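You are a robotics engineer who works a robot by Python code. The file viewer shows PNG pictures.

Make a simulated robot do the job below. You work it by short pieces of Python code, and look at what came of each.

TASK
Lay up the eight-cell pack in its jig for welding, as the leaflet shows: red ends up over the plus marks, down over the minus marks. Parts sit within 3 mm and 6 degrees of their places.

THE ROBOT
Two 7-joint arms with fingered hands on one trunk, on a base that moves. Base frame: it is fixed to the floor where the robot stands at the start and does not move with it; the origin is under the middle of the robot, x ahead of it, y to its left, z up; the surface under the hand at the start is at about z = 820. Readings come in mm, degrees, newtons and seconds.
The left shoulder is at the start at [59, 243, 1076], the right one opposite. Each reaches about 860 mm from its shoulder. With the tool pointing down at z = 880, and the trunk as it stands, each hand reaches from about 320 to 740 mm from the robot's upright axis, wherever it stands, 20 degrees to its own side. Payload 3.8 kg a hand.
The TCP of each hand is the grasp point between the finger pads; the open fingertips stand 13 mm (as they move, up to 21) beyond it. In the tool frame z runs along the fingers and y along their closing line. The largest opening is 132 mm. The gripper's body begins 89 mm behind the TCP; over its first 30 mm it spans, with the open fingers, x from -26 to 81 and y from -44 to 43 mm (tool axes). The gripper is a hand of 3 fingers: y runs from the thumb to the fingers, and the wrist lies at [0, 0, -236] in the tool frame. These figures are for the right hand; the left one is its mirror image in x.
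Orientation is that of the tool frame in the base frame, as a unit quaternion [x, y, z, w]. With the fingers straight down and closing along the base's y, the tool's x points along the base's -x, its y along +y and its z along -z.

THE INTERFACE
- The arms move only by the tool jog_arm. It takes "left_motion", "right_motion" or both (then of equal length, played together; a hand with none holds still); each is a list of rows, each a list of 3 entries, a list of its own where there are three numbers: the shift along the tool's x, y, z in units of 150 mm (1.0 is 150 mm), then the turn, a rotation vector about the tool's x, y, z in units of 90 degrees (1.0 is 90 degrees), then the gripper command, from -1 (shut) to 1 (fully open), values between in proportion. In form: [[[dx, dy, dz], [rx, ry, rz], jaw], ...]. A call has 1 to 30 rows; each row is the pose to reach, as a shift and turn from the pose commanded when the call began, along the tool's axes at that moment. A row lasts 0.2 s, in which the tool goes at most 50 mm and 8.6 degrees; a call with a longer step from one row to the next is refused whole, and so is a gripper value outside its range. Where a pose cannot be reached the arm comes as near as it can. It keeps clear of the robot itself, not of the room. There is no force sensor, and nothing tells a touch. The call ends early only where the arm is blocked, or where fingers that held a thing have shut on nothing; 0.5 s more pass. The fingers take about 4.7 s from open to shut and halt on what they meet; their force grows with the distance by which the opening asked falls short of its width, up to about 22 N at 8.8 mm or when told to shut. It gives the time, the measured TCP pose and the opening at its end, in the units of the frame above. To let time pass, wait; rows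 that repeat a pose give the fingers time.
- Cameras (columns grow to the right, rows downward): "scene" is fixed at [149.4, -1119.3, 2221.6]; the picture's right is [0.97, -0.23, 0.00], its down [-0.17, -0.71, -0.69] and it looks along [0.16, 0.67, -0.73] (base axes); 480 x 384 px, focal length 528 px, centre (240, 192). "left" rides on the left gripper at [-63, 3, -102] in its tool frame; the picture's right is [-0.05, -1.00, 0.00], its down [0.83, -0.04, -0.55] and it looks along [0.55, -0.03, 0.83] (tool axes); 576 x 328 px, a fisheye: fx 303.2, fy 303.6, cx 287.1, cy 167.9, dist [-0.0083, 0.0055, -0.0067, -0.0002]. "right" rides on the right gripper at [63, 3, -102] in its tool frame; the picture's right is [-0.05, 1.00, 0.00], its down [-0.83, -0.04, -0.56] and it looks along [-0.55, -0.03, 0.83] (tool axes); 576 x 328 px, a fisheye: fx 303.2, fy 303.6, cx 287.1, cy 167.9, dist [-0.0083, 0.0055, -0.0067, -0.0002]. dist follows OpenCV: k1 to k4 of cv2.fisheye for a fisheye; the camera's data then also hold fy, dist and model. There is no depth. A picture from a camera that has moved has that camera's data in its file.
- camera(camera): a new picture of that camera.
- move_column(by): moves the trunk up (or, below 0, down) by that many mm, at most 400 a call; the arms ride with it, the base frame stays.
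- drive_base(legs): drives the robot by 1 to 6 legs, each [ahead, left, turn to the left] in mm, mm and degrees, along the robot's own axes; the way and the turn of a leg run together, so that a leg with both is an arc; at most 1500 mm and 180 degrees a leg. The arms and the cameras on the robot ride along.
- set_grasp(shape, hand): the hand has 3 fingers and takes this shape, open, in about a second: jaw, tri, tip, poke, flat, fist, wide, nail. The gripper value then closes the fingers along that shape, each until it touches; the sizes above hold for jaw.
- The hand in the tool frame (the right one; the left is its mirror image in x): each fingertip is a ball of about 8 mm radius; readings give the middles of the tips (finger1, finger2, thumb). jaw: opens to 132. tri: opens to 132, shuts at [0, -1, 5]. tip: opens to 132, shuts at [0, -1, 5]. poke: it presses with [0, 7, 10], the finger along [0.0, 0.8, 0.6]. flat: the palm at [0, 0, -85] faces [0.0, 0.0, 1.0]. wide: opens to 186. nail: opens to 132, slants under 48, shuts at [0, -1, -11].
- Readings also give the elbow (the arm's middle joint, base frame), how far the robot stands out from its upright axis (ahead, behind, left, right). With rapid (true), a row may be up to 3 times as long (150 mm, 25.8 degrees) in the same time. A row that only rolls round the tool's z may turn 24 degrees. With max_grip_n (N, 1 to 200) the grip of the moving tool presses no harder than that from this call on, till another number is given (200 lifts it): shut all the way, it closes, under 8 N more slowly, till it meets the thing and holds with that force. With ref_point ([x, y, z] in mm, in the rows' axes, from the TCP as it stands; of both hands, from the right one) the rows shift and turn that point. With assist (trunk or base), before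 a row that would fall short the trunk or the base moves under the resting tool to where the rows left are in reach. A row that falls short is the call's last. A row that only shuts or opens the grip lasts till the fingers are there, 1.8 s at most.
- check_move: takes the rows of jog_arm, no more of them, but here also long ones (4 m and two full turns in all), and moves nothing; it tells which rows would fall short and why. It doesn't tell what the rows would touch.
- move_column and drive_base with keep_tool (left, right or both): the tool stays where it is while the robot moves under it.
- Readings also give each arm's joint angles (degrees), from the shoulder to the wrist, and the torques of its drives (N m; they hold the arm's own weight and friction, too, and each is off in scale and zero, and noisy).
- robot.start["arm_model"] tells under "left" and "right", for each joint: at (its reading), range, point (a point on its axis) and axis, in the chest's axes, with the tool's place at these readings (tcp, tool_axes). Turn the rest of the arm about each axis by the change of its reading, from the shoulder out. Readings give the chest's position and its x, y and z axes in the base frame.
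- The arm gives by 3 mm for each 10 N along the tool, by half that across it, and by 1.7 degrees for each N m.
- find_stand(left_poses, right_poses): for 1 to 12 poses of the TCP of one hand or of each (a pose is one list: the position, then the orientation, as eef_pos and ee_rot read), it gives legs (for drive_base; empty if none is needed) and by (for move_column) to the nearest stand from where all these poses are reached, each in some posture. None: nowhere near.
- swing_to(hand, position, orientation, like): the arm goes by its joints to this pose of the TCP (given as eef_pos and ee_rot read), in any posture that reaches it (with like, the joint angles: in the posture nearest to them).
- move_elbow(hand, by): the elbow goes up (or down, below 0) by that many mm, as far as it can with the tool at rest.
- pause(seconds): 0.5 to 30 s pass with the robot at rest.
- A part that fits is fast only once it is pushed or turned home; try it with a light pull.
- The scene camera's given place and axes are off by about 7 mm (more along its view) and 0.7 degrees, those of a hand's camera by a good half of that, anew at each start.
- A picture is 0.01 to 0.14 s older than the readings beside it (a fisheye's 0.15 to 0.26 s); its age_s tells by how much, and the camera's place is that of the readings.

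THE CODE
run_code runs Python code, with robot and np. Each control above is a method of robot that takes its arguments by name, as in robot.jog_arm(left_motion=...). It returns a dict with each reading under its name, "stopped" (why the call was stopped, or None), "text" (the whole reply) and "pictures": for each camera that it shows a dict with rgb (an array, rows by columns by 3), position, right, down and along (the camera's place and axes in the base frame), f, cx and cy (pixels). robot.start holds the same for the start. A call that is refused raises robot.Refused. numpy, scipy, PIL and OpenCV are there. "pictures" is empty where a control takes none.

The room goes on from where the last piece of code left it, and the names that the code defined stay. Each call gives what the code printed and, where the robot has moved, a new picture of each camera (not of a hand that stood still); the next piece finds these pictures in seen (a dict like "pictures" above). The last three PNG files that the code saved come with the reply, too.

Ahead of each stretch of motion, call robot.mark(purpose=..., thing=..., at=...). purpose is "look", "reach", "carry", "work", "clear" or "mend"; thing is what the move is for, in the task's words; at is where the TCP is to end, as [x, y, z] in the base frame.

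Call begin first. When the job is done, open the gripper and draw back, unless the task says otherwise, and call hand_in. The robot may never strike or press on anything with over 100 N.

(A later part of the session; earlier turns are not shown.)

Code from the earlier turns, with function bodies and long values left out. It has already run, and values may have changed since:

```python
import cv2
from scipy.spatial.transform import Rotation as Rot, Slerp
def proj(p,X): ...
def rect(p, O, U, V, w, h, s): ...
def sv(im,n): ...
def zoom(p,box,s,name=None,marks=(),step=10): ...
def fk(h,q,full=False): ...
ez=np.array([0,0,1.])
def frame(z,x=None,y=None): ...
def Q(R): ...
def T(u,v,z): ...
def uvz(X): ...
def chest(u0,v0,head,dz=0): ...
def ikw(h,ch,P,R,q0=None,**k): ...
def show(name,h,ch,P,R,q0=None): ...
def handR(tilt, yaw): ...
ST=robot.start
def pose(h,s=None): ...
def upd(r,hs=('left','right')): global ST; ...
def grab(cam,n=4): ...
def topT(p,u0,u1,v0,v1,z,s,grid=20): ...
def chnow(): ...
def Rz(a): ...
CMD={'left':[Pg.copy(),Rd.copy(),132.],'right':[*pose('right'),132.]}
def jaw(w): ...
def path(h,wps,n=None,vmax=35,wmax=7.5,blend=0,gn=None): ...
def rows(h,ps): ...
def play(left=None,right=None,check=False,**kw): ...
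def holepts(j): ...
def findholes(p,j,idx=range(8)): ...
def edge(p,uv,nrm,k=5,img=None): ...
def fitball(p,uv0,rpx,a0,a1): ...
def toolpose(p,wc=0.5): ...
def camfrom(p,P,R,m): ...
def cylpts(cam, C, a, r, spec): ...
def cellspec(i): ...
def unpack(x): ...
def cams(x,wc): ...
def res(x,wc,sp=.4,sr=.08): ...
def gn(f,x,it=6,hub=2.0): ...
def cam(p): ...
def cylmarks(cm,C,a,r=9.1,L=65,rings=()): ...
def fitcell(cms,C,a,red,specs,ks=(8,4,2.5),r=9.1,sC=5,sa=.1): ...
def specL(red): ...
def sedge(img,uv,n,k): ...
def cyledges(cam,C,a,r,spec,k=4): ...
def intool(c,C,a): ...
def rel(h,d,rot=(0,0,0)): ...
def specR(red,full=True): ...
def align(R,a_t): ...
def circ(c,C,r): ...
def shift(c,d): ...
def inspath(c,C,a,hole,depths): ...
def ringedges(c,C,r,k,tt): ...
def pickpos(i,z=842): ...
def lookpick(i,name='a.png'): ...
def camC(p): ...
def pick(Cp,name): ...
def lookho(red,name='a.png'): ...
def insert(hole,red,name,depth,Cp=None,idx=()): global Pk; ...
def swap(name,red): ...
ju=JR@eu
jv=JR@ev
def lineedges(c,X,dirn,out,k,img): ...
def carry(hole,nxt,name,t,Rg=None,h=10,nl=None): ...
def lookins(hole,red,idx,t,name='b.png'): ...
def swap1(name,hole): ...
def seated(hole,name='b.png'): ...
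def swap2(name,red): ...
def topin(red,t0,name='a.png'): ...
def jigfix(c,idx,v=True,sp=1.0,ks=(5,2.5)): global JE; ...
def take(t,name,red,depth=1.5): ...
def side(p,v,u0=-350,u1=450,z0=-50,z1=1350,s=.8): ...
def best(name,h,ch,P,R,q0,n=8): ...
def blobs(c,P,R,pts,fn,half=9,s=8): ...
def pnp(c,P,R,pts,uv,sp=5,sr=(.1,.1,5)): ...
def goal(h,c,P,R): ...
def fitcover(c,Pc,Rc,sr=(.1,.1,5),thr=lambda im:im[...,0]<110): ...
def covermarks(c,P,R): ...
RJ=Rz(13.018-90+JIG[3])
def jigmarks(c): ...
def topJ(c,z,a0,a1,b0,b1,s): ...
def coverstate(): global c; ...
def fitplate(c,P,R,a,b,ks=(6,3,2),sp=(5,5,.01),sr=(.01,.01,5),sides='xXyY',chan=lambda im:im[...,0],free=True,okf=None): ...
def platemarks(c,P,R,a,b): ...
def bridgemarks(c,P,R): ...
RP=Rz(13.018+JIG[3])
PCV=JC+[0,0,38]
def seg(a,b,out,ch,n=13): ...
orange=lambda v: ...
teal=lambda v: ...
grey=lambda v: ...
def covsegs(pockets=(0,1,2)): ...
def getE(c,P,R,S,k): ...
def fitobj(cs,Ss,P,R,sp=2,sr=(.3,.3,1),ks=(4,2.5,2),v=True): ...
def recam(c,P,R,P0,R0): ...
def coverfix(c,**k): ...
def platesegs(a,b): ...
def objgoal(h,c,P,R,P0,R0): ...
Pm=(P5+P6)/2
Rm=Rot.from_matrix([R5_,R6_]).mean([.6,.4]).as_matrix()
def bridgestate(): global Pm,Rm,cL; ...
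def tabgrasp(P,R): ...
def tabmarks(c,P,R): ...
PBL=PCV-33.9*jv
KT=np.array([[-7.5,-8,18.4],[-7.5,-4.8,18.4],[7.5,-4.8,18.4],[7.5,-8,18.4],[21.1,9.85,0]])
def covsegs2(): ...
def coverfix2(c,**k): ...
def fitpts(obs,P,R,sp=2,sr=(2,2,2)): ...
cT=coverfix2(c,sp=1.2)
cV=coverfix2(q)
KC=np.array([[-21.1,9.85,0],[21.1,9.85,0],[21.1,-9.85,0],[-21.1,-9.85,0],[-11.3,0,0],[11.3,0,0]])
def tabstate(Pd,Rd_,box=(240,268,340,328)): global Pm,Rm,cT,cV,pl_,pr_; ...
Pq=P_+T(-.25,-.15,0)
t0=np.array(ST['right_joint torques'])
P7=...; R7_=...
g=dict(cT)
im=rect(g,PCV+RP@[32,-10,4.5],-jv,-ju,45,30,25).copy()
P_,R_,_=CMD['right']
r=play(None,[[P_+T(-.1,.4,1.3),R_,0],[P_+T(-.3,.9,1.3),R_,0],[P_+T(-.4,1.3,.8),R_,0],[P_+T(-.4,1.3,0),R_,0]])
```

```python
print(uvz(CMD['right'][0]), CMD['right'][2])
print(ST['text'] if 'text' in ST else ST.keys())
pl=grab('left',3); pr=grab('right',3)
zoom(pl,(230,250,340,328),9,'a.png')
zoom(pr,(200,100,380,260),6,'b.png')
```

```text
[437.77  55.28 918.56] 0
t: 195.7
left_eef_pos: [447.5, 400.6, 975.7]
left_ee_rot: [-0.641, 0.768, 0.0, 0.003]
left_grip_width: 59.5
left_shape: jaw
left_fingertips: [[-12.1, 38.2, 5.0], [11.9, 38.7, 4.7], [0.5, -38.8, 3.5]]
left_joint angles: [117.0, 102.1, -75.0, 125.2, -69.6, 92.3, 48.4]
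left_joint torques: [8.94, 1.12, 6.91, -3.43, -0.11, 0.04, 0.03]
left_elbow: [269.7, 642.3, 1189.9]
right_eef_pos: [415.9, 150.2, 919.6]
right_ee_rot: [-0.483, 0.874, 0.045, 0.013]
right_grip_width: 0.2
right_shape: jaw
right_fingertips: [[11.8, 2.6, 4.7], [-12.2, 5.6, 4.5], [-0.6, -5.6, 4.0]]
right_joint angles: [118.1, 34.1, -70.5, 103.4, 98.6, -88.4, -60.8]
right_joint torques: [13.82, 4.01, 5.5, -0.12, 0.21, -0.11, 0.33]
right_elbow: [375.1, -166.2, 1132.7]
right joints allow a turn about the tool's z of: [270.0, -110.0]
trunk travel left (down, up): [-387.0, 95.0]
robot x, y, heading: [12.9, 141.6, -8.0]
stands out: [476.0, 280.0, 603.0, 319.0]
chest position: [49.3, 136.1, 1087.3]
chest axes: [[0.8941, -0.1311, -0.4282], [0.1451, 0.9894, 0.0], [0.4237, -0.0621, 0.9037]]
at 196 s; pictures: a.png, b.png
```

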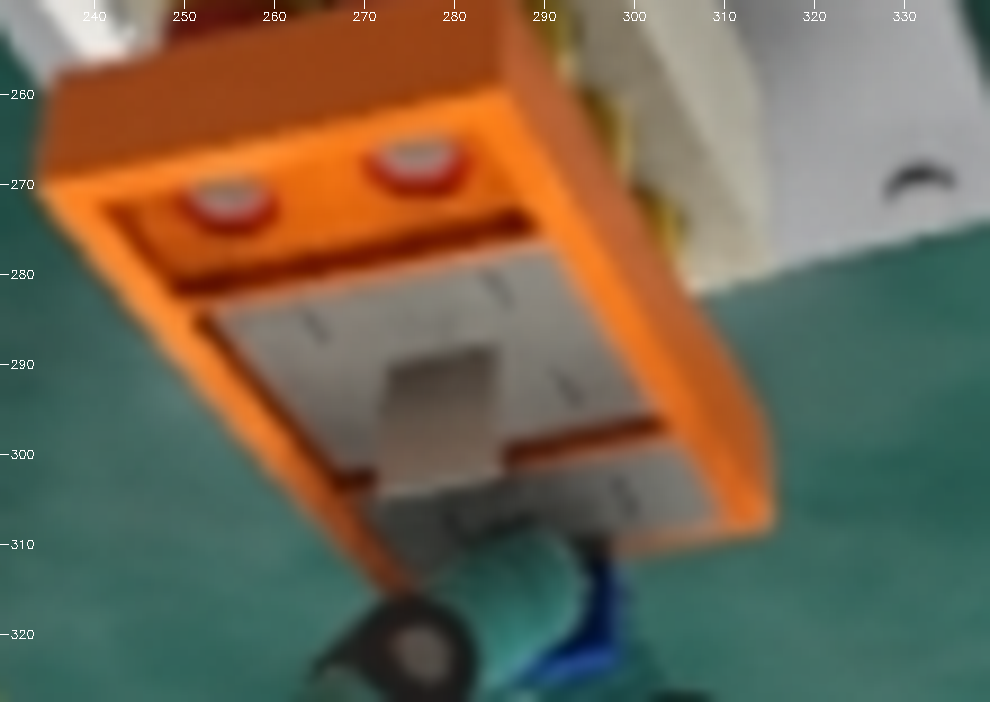

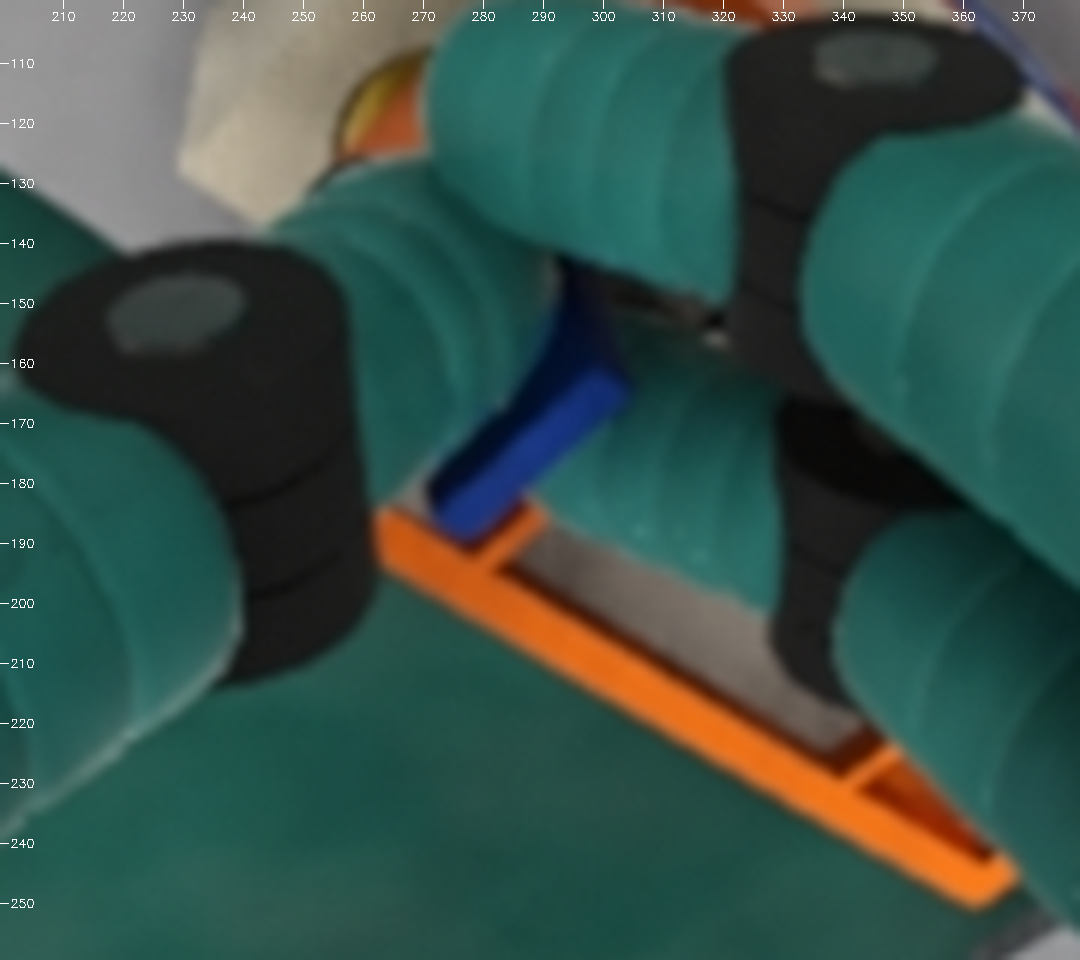

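```python
print(KT); print(KC)
tabstate(PBL,RP,box=(260,285,325,328))
zoom(pl_,(260,285,325,328),16,'b.png',step=5)
zoom(pr_,(250,135,330,205),14,'a.png',step=5)
print(uvz(PBL-PCV))
```

```text
[[-7.5  -8.   18.4 ]
 [-7.5  -4.8  18.4 ]
 [ 7.5  -4.8  18.4 ]
 [ 7.5  -8.   18.4 ]
 [21.1   9.85  0.  ]]
[[-21.1    9.85   0.  ]
 [ 21.1    9.85   0.  ]
 [ 21.1   -9.85   0.  ]
 [-21.1   -9.85   0.  ]
 [-11.3    0.     0.  ]
 [ 11.3    0.     0.  ]]
  fit d [-1.06 -0.27 -0.72] [0.06 0.15 0.37] n [[17, 0, 16, 0, 0, 1, 0, 0, 0, 1, 3, 0]] res 0.15 sd [0.15 0.25 0.27 0.2  0.17 0.14]
by hand [0.23 0.77 4.55] [-2.05  0.76 -0.48]
[ -0.17 -33.9    0.  ]
at 196 s; pictures: b.png, a.png
```

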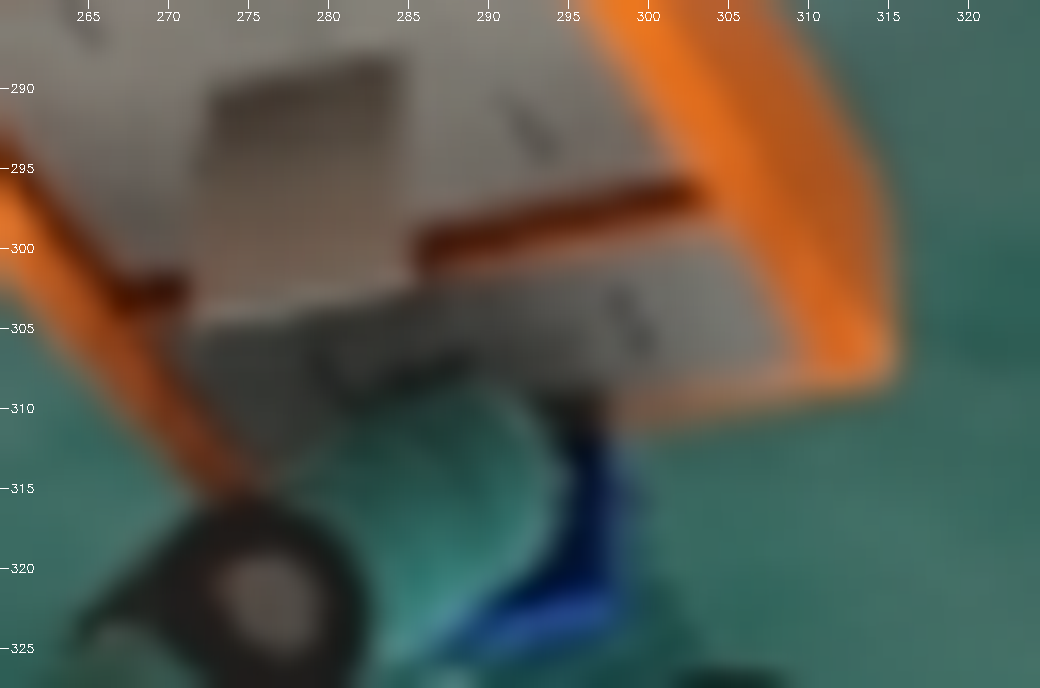

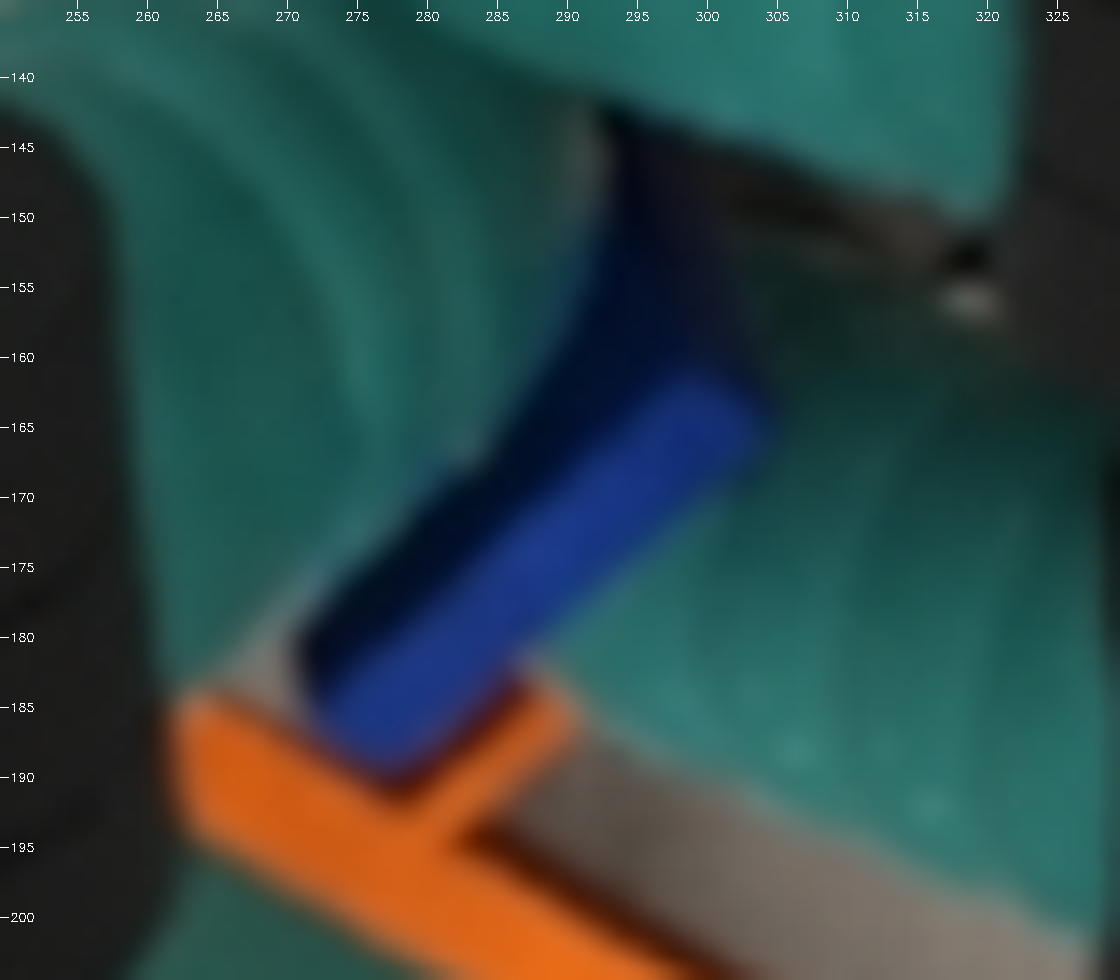

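```python
print([proj(cV,Pm+k@Rm.T).round(1) for k in KC]); print([proj(cV,Pm+k@Rm.T).round(1) for k in KT]); print([proj(cT,Pm+k@Rm.T).round(1) for k in KT])
uvR=np.array([[298.5,160.5],[305,165.3],[277.3,190.3],[271,185.5]])
Pq,Rq=fitpts([(cT,KT[:4],uvR,.5),(cV,KC[[3,4]],np.array([[310,307.7],[298.8,305.]]),.5)],Pm,Rm,sp=3,sr=(10,4,3))
print(uvz(Pq-PBL),uvz(Rot.from_matrix(Rq@RP.T).as_rotvec(degrees=True)))
for k in KC[:4]: print(k, (RP.T@(Pq+Rq@k-PCV)).round(1))
print([proj(cV,Pq+k@Rq.T).round(1) for k in KT])
print('tips', [ (RP.T@(cT['P']+cT['R']@np.array(t)-PCV)).round(1) for t in ST['right_fingertips']])
print('tips in tab', [ (Rq.T@(cT['P']+cT['R']@np.array(t)-Pq)).round(1) for t in ST['right_fingertips']])
print(np.array(ST['right_joint torques'])-t0)
```

```text
[array([268.1, 304.8]), array([304.5, 298.1]), array([309.7, 306.7]), array([274.6, 313. ]), array([279.5, 307.6]), array([298.7, 304.2])]
[array([285. , 324.1]), array([284. , 322.9]), array([297.1, 320.7]), array([298., 322.]), array([304.5, 298.1])]
[array([297.2, 159.1]), array([303.4, 163.4]), array([276.6, 186.9]), array([270.4, 183.2]), array([278.7, 191.2])]
  pts res [ -9.3  -1.8 -19.1  -9.1  -1.    1.4   7.5  10.2 -43.7   0.   -6.1  -6.3] sd [0.52 0.65 0.87 3.45 1.64 2.36]
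[14.64 -9.21 -0.46] [-48.35 -26.91  -9.35]
[-21.1    9.85   0.  ] [ -0.8 -37.5 -16.9]
[21.1   9.85  0.  ] [ 36.5 -35.6   2.7]
[21.1  -9.85  0.  ] [ 30.2 -48.6  16. ]
[-21.1   -9.85   0.  ] [ -7.1 -50.5  -3.6]
[array([288.7, 312.4]), array([289. , 309.8]), array([300.3, 313. ]), array([300.1, 315.6]), array([320.9, 299.6])]
tips [array([-16. , -50.4,  14.6]), array([ -1.2, -31.3,  16.5]), array([ -1.4, -47.5,  15.6])]
tips in tab [array([-20.5, -24.9,  13.5]), array([-5.6, -8.9, 23.8]), array([ -7. , -19. ,  11.3])]
[-1.24  0.94 -1.7   0.44  0.02 -0.09  0.08]
at 196 s; pictures: none, as the robot has not moved
```

```python
KL=np.r_[KC[[2,5]],KT[[2]]]
Pq,Rq=fitpts([(cT,KT[:4],uvR,.5),(cV,KL,np.array([[310,307.7],[298.8,304.8],[297,321.3]]),.5)],Pm,Rm,sp=3,sr=(10,4,3))
print(uvz(Pq-PBL),uvz(Rot.from_matrix(Rq@RP.T).as_rotvec(degrees=True)))
for k in KC[:4]: print(k, (RP.T@(Pq+Rq@k-PCV)).round(1))
print([proj(cV,Pq+k@Rq.T).round(1) for k in KT])
print('tips', [ (RP.T@(cT['P']+cT['R']@np.array(t)-PCV)).round(1) for t in ST['right_fingertips']])
print('tips in tab', [ (Rq.T@(cT['P']+cT['R']@np.array(t)-Pq)).round(1) for t in ST['right_fingertips']])
zoom(pl_,(230,250,325,328),11,'a.png',covermarks(cV,PCV,RJ)+tabmarks(cV,Pq,Rq),step=5)
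zoom(pr_,(210,60,390,260),5,'b.png',tabmarks(cT,Pq,Rq)+covermarks(cT,PCV,RJ)[::2])
```

```text
pts res [ 0.   0.5 -0.6  0.2  0.3 -1.1  0.5  0.2  0.2 -0.5  0.5  0.2 -0.1  0.9] sd [0.35 0.91 0.45 2.73 1.04 0.8 ]
[1.1  2.21 5.91] [ 1.05 -1.72 -1.28]
[-21.1    9.85   0.  ] [-19.8 -21.4   5.5]
[21.1   9.85  0.  ] [ 22.4 -22.3   6.7]
[21.1  -9.85  0.  ] [ 22.  -42.    6.4]
[-21.1   -9.85   0.  ] [-20.2 -41.1   5.1]
[array([284.8, 324.4]), array([283.8, 323.3]), array([297. , 321.7]), array([297.9, 322.9]), array([305.1, 299.6])]
tips [array([-16. , -50.4,  14.6]), array([ -1.2, -31.3,  16.5]), array([ -1.4, -47.5,  15.6])]
tips in tab [array([-16.4, -18.9,   9.5]), array([-2. ,  0.5, 10.6]), array([ -1.9, -15.6,  10. ])]
at 196 s; pictures: a.png, b.png
```

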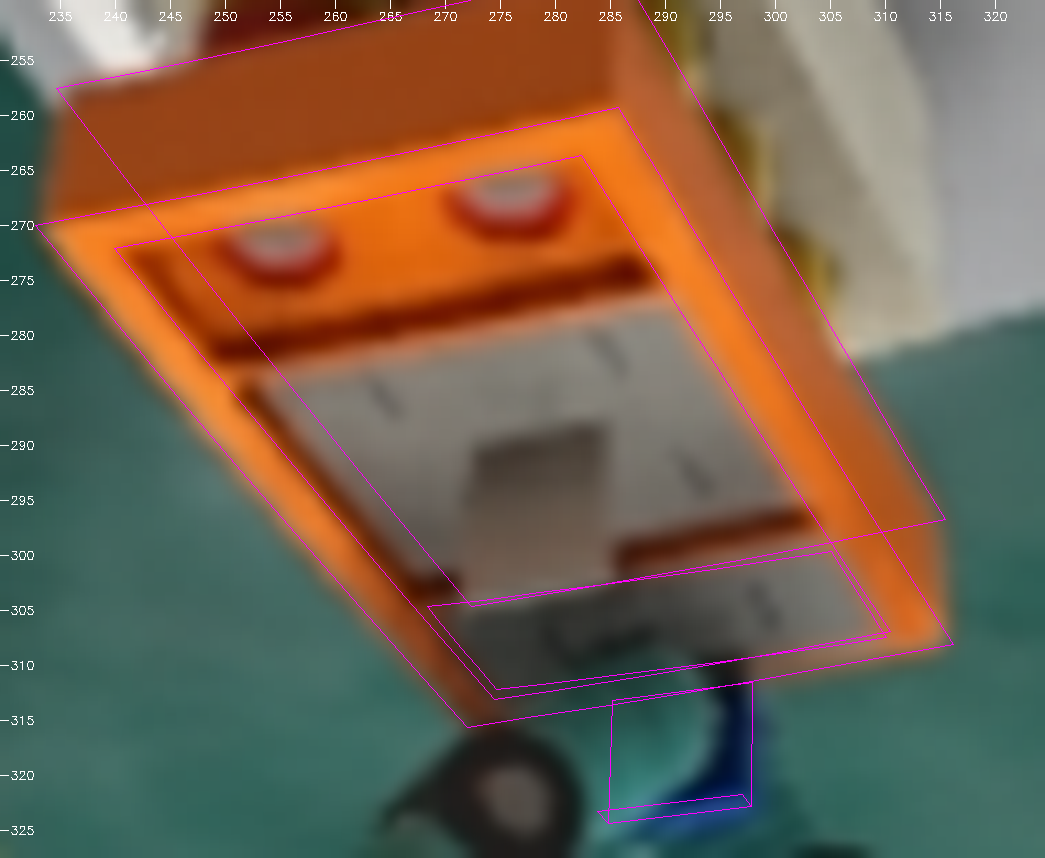

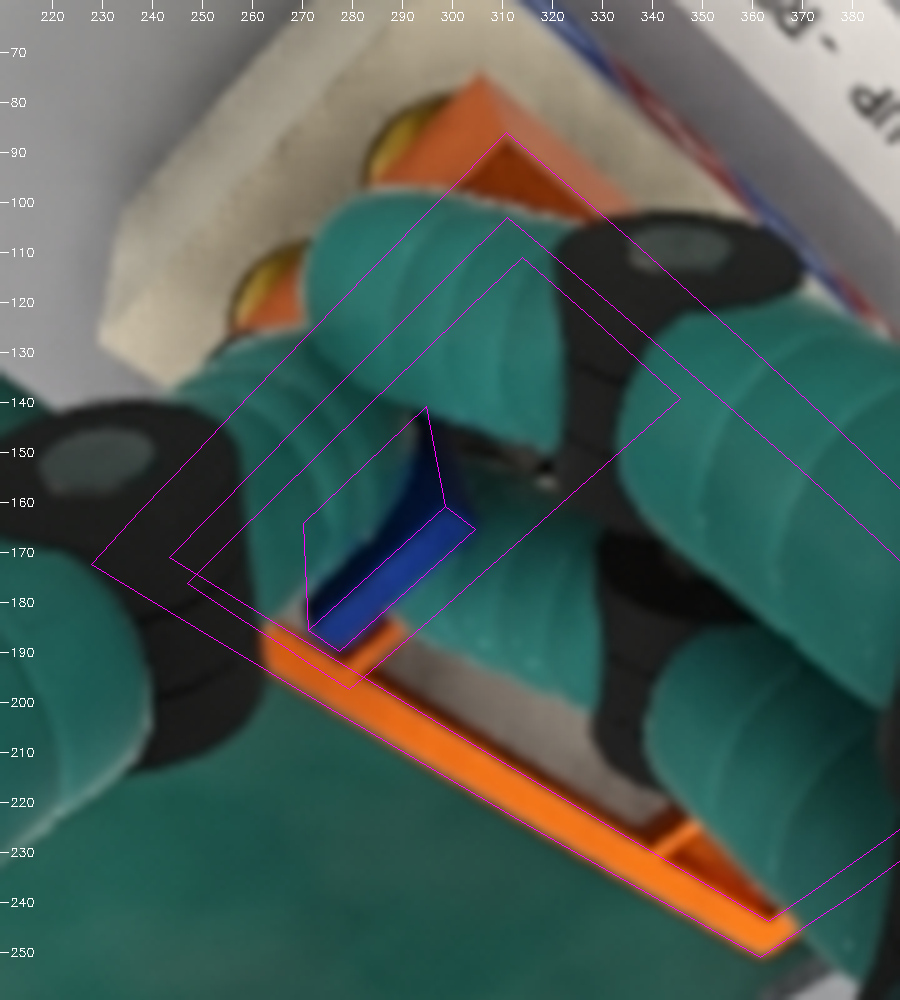

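```python
P,R,w=CMD['right']
P1=P+2.2*ez+0.2*jv
robot.mark(purpose='mend',thing='blue tab',at=list(map(float,P1)))
play(right=[[P+1.5*ez,R,0],[P1,R,0]])
print(np.array(ST['right_joint torques'])-t0)
tabstate(PBL,RP,box=(260,285,325,328))
zoom(pl_,(260,285,325,328),16,'b.png',step=5)
zoom(pr_,(250,135,330,205),14,'a.png',step=5)
```

```text
t 196.2 stopped None
  right uvz [438.79  51.99 922.  ] w 0.2 q [118.2, 34.1, -70.4, 103.5, 98.7, -88.6, -60.7]
   off [ 1.01 -3.49  1.24] [-0.13  0.01 -0.54] tips [[11.8, 2.6, 4.7], [-12.2, 5.6, 4.5], [-0.6, -5.6, 4.0]]
[-0.15  0.48 -0.71 -0.08  0.05 -0.13  0.09]
  fit d [-0.65  0.2   1.43] [0.07 0.14 0.05] n [[17, 0, 16, 0, 0, 1, 0, 0, 0, 1, 3, 0]] res 0.10 sd [0.17 0.25 0.3  0.2  0.17 0.15]
by hand [0.01 0.5  4.59] [-2.04  0.76 -0.15]
at 196 s; pictures: scene, b.png, a.png
```

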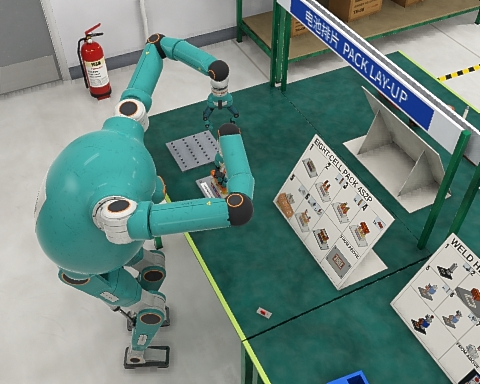

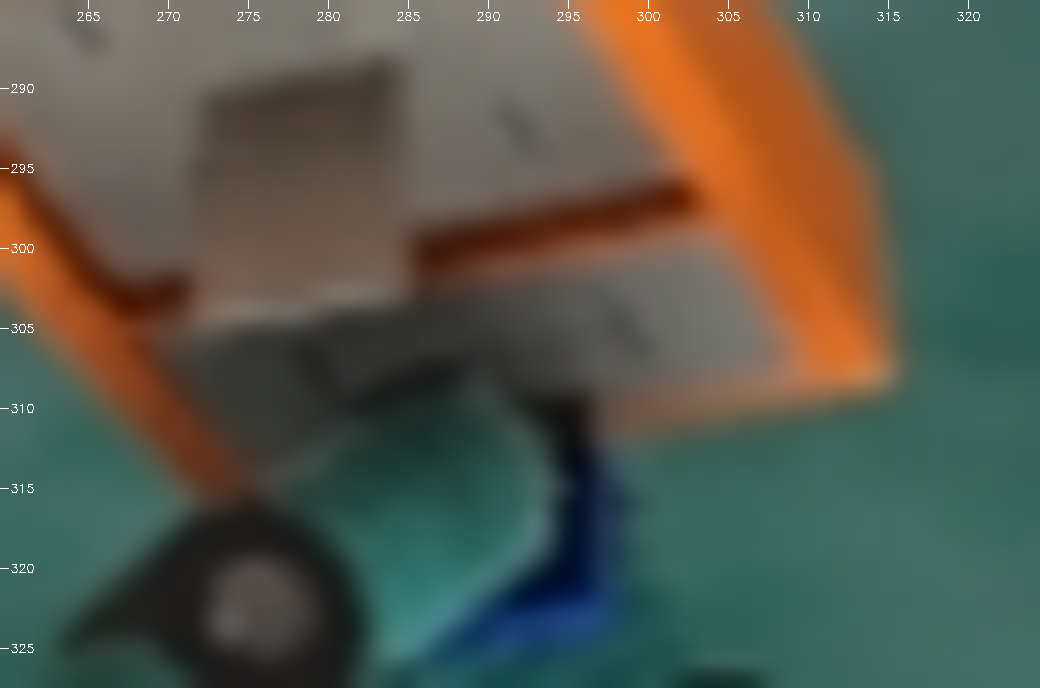

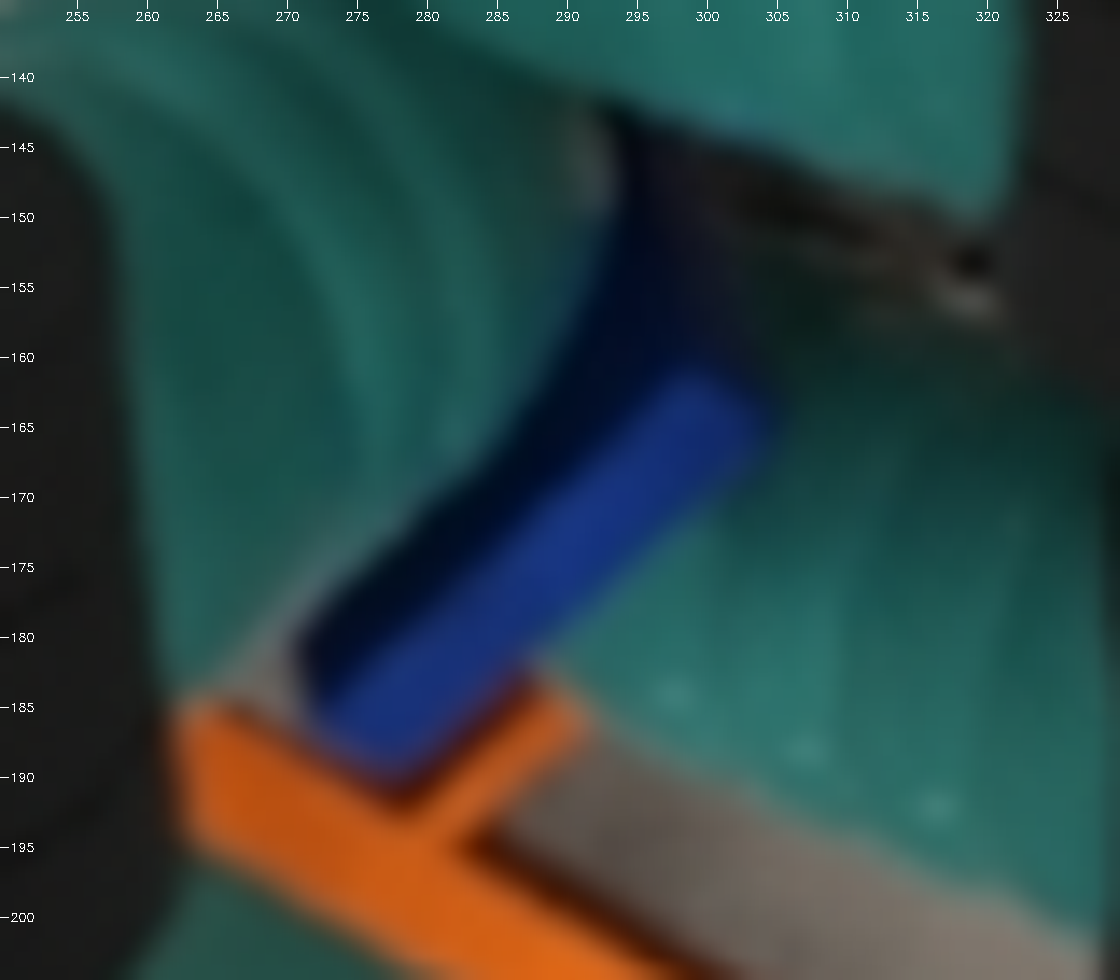

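```python
P,R,w=CMD['right']
P1=P+0.5*ez+1.3*jv
robot.mark(purpose='mend',thing='blue tab',at=list(map(float,P1)))
play(right=[[P+0.5*ez+.5*jv,R,0],[P1,R,0]])
print(np.array(ST['right_joint torques'])-t0)
tabstate(PBL,RP,box=(260,285,325,328))
zoom(pl_,(260,285,325,328),16,'b.png',step=5)
zoom(pr_,(250,135,330,205),14,'a.png',step=5)
```

```text
t 196.7 stopped None
  right uvz [439.26  54.04 921.7 ] w 0.2 q [118.3, 33.9, -70.4, 103.2, 98.8, -88.6, -60.8]
   off [ 1.48 -2.74  0.44] [-0.13  0.01 -0.54] tips [[11.8, 2.6, 4.7], [-12.2, 5.6, 4.5], [-0.6, -5.6, 4.0]]
[ 0.31  0.59  0.13 -0.21 -0.01  0.09 -0.01]
  fit d [-1.2   1.01  1.5 ] [0.06 0.06 0.59] n [[17, 0, 16, 0, 0, 1, 0, 0, 0, 1, 4, 0]] res 0.10 sd [0.14 0.24 0.27 0.2  0.17 0.15]
by hand [0.25 0.99 4.98] [-1.96  0.76 -0.7 ]
at 197 s; pictures: scene, b.png, a.png
```

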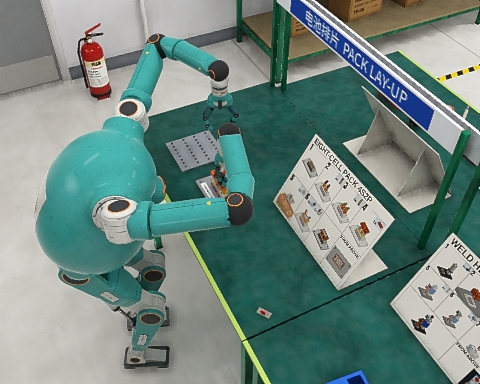

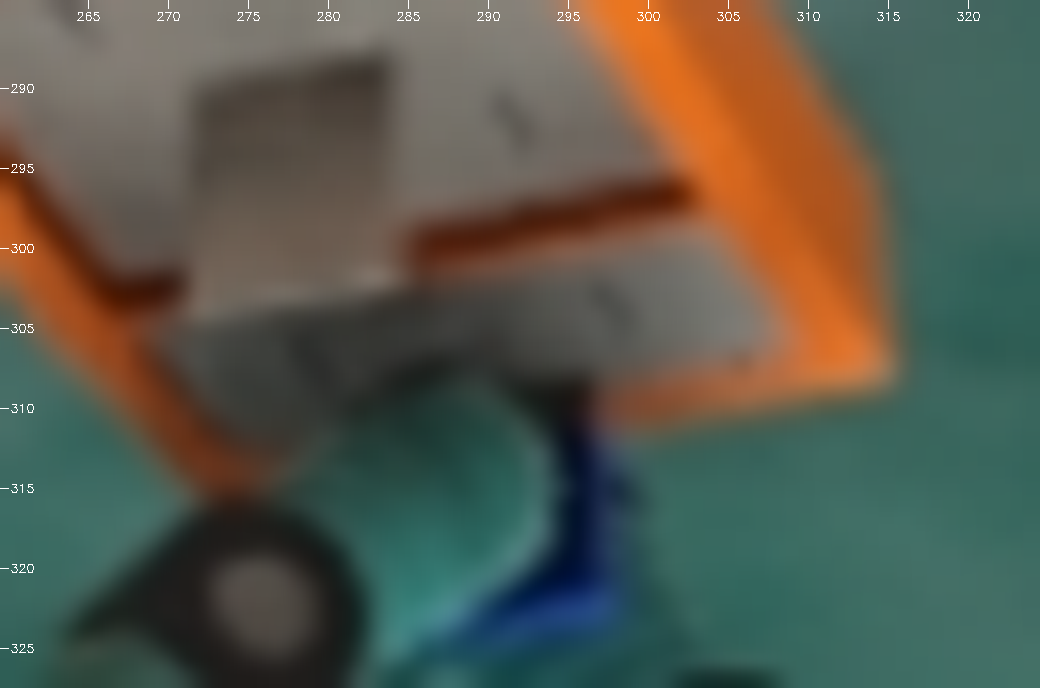

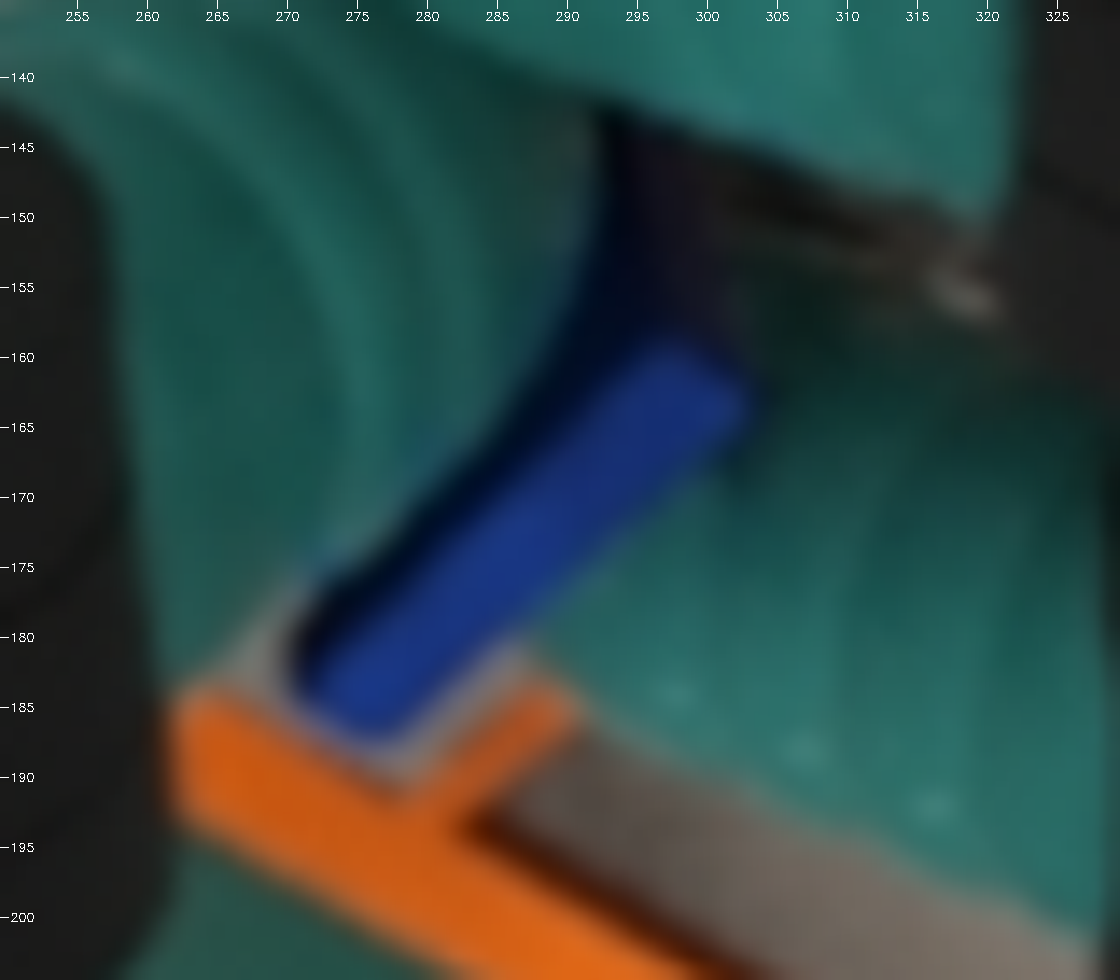

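```python
P,R,w=CMD['right']
P1=P-3.2*ez-0.3*jv
robot.mark(purpose='carry',thing='blue tab',at=list(map(float,P1)))
play(right=[[P+(P1-P)*a,R,0] for a in (.35,.7,1)])
print(np.array(ST['right_joint torques'])-t0)
tabstate(PBL,RP,box=(260,285,325,328))
zoom(pl_,(260,285,325,328),16,'b.png',step=5)
zoom(pr_,(250,135,330,205),14,'a.png',step=5)
```

```text
t 197.6 stopped None
  right uvz [438.45  54.54 919.1 ] w 0.2 q [118.1, 33.9, -70.5, 103.4, 98.5, -88.5, -60.6]
   off [ 0.67 -1.95  1.04] [-0.13  0.01 -0.54] tips [[11.8, 2.6, 4.7], [-12.2, 5.6, 4.5], [-0.6, -5.6, 4.0]]
[ 0.31  0.49 -0.47 -0.39  0.07 -0.01  0.02]
  fit d [-0.53  0.36 -0.43] [0.03 0.07 0.85] n [[17, 0, 16, 0, 0, 1, 0, 0, 0, 1, 3, 0]] res 0.10 sd [0.15 0.25 0.27 0.2  0.17 0.15]
by hand [-0.57  1.34  3.71] [-1.97  0.74 -0.96]
at 198 s; pictures: scene, b.png, a.png
```

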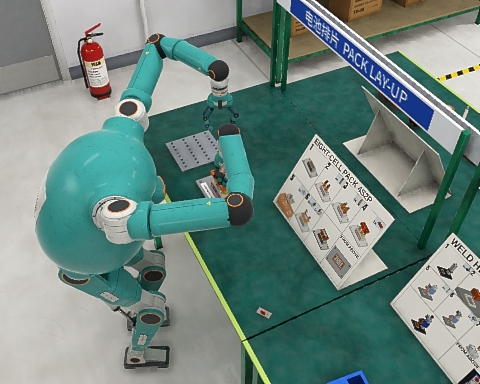

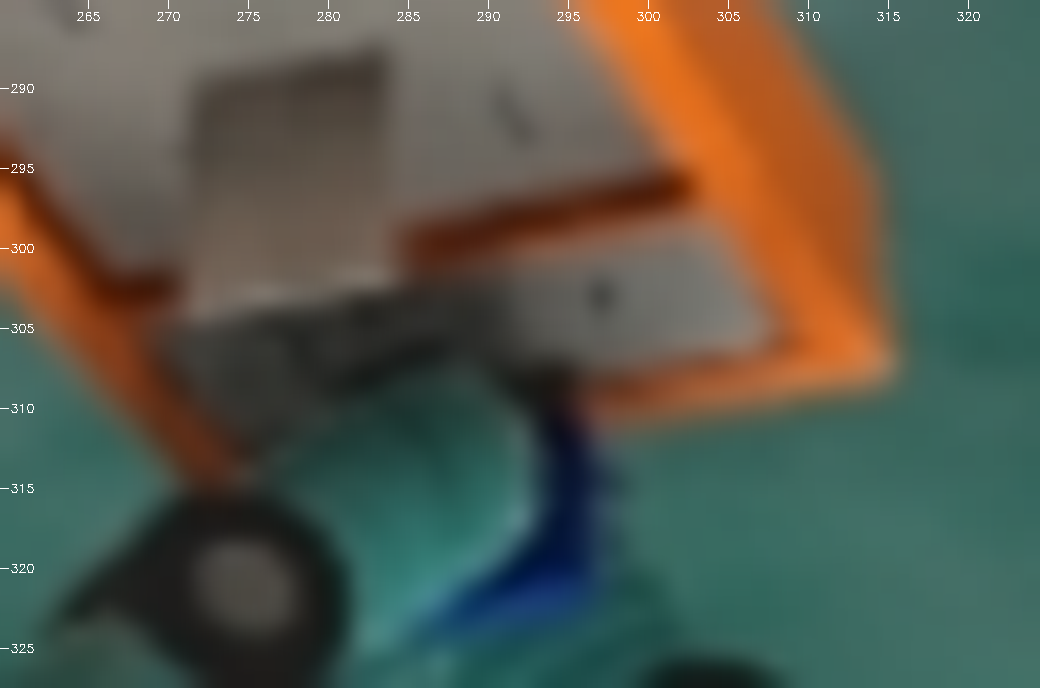

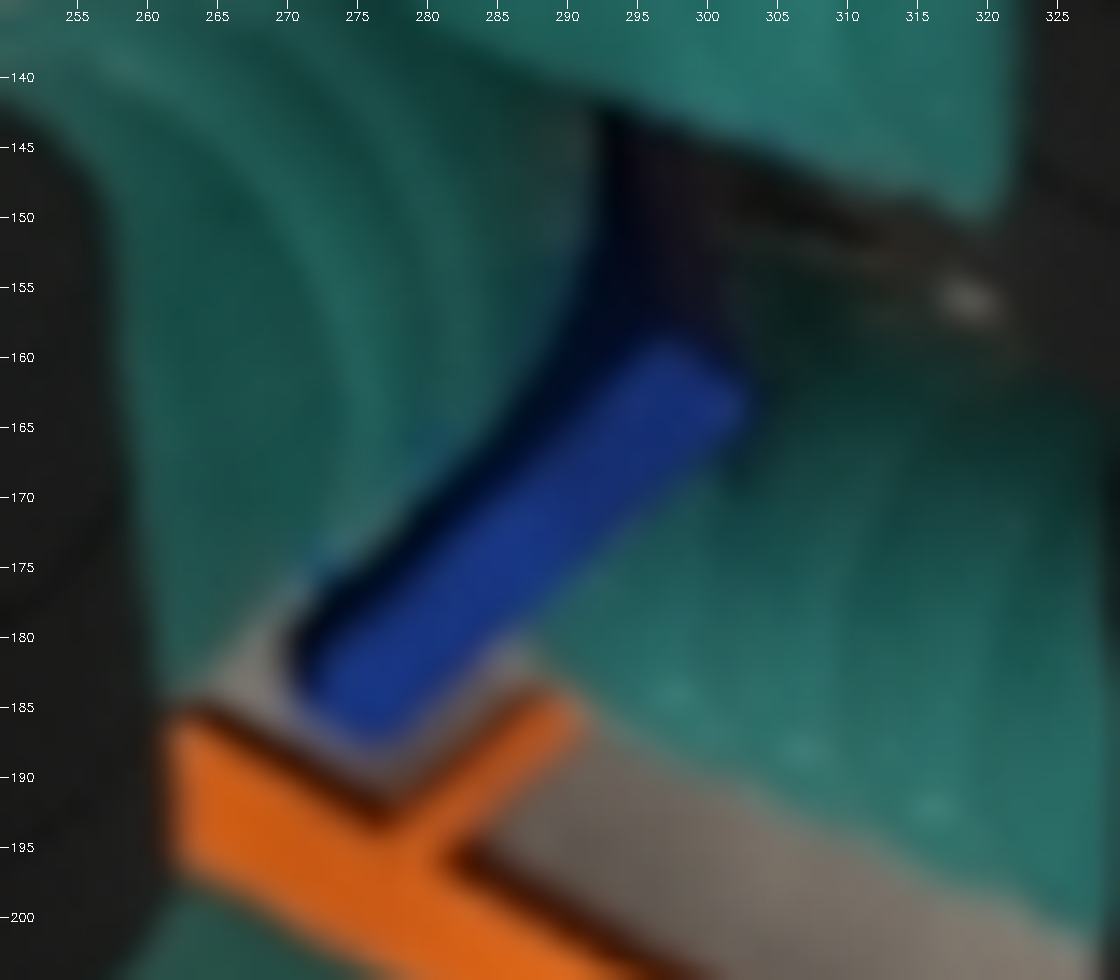

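```python
P,R,w=CMD['right']
P1=P-1.3*ez-0.2*jv+.2*ju
robot.mark(purpose='carry',thing='blue tab',at=list(map(float,P1)))
play(right=[[P1,R,0]])
print(np.array(ST['right_joint torques'])-t0)
robot.mark(purpose='clear',thing='blue tab',at=list(map(float,P1+35*ez)))
play(right=[[P1,R,12]])
tabstate(PBL,RP,box=(260,285,325,328))
zoom(pl_,(260,285,325,328),16,'b.png',step=5)
zoom(pr_,(210,90,390,230),6,'a.png',step=10)
```

```text
t 198.0 stopped None
  right uvz [438.6  54.3 918.6] w 0.2 q [118.0, 33.9, -70.6, 103.5, 98.4, -88.4, -60.6]
   off [ 0.62 -1.98  1.84] [-0.07 -0.22 -0.39] tips [[11.8, 2.6, 4.7], [-12.2, 5.6, 4.5], [-0.6, -5.6, 4.0]]
[-2.34 -0.36 -1.93  0.34 -0.03  0.28  0.01]
t 199.6 stopped None
  right uvz [439.38  54.12 919.  ] w 15.6 q [117.9, 33.9, -70.6, 103.3, 98.4, -88.4, -60.8]
   off [ 1.4  -2.16  2.24] [-0.02  0.04 -0.54] tips [[11.8, 15.6, 3.7], [-11.7, 14.5, 5.5], [0.1, -15.9, 3.9]]
  fit d [-0.21  0.    1.2 ] [ 0.1   0.04 -0.25] n [[21, 0, 15, 0, 0, 0, 0, 0, 0, 0, 0, 0]] res 0.27 sd [0.51 0.79 0.7  0.2  0.19 0.16]
by hand [-0.07  1.49  0.77] [-1.95  0.79  0.15]
at 200 s; pictures: scene, right, b.png, a.png
```

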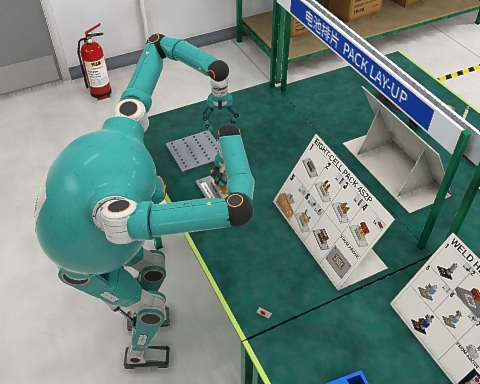

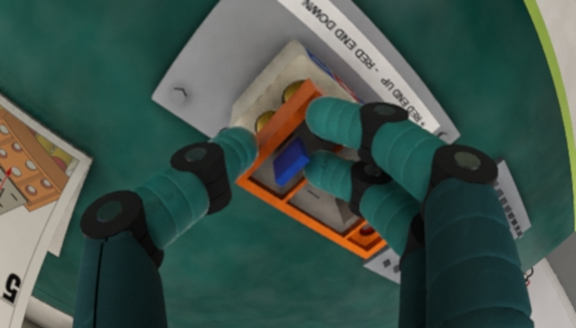

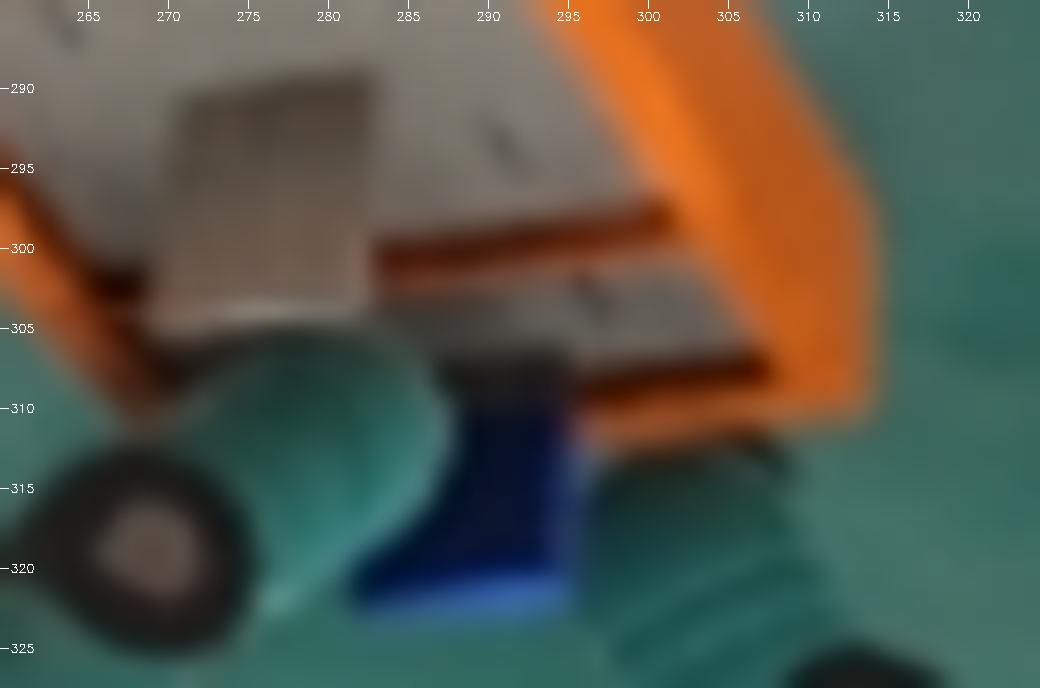

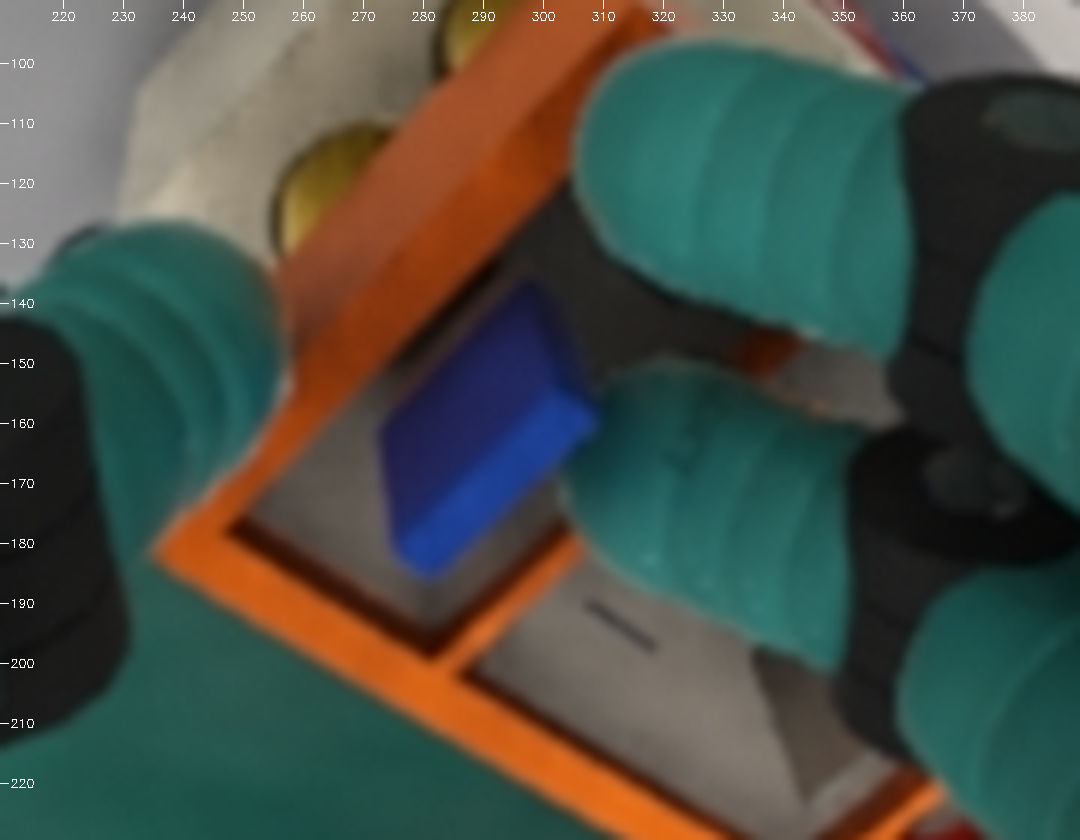

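```python
P,R,w=CMD['right']
zoom(pl_,(220,235,330,328),9,'c.png',covermarks(cV,PCV,RJ),step=10)
robot.mark(purpose='clear',thing='blue tab',at=list(map(float,P+36*ez)))
play(right=[[P+z*ez,R,w] for z in (2,5,9,16,26,36)])
pl_=grab('left',5); pr_=grab('right',4)
zoom(pl_,(220,235,330,328),9,'b.png',covermarks(cV,PCV,RJ),step=10)
zoom(pr_,(200,70,400,270),5,'a.png',step=10)
```

```text
t 201.3 stopped None
  right uvz [438.8  52.5 953. ] w 13.4 q [120.7, 34.4, -67.8, 102.1, 101.7, -91.4, -61.0]
   off [ 0.83 -3.78  0.24] [-0.13  0.01 -0.54] tips [[12.0, 15.2, 5.7], [-11.7, 14.5, 5.5], [0.3, -15.0, 3.9]]
at 201 s; pictures: scene, right, c.png, b.png, a.png
```

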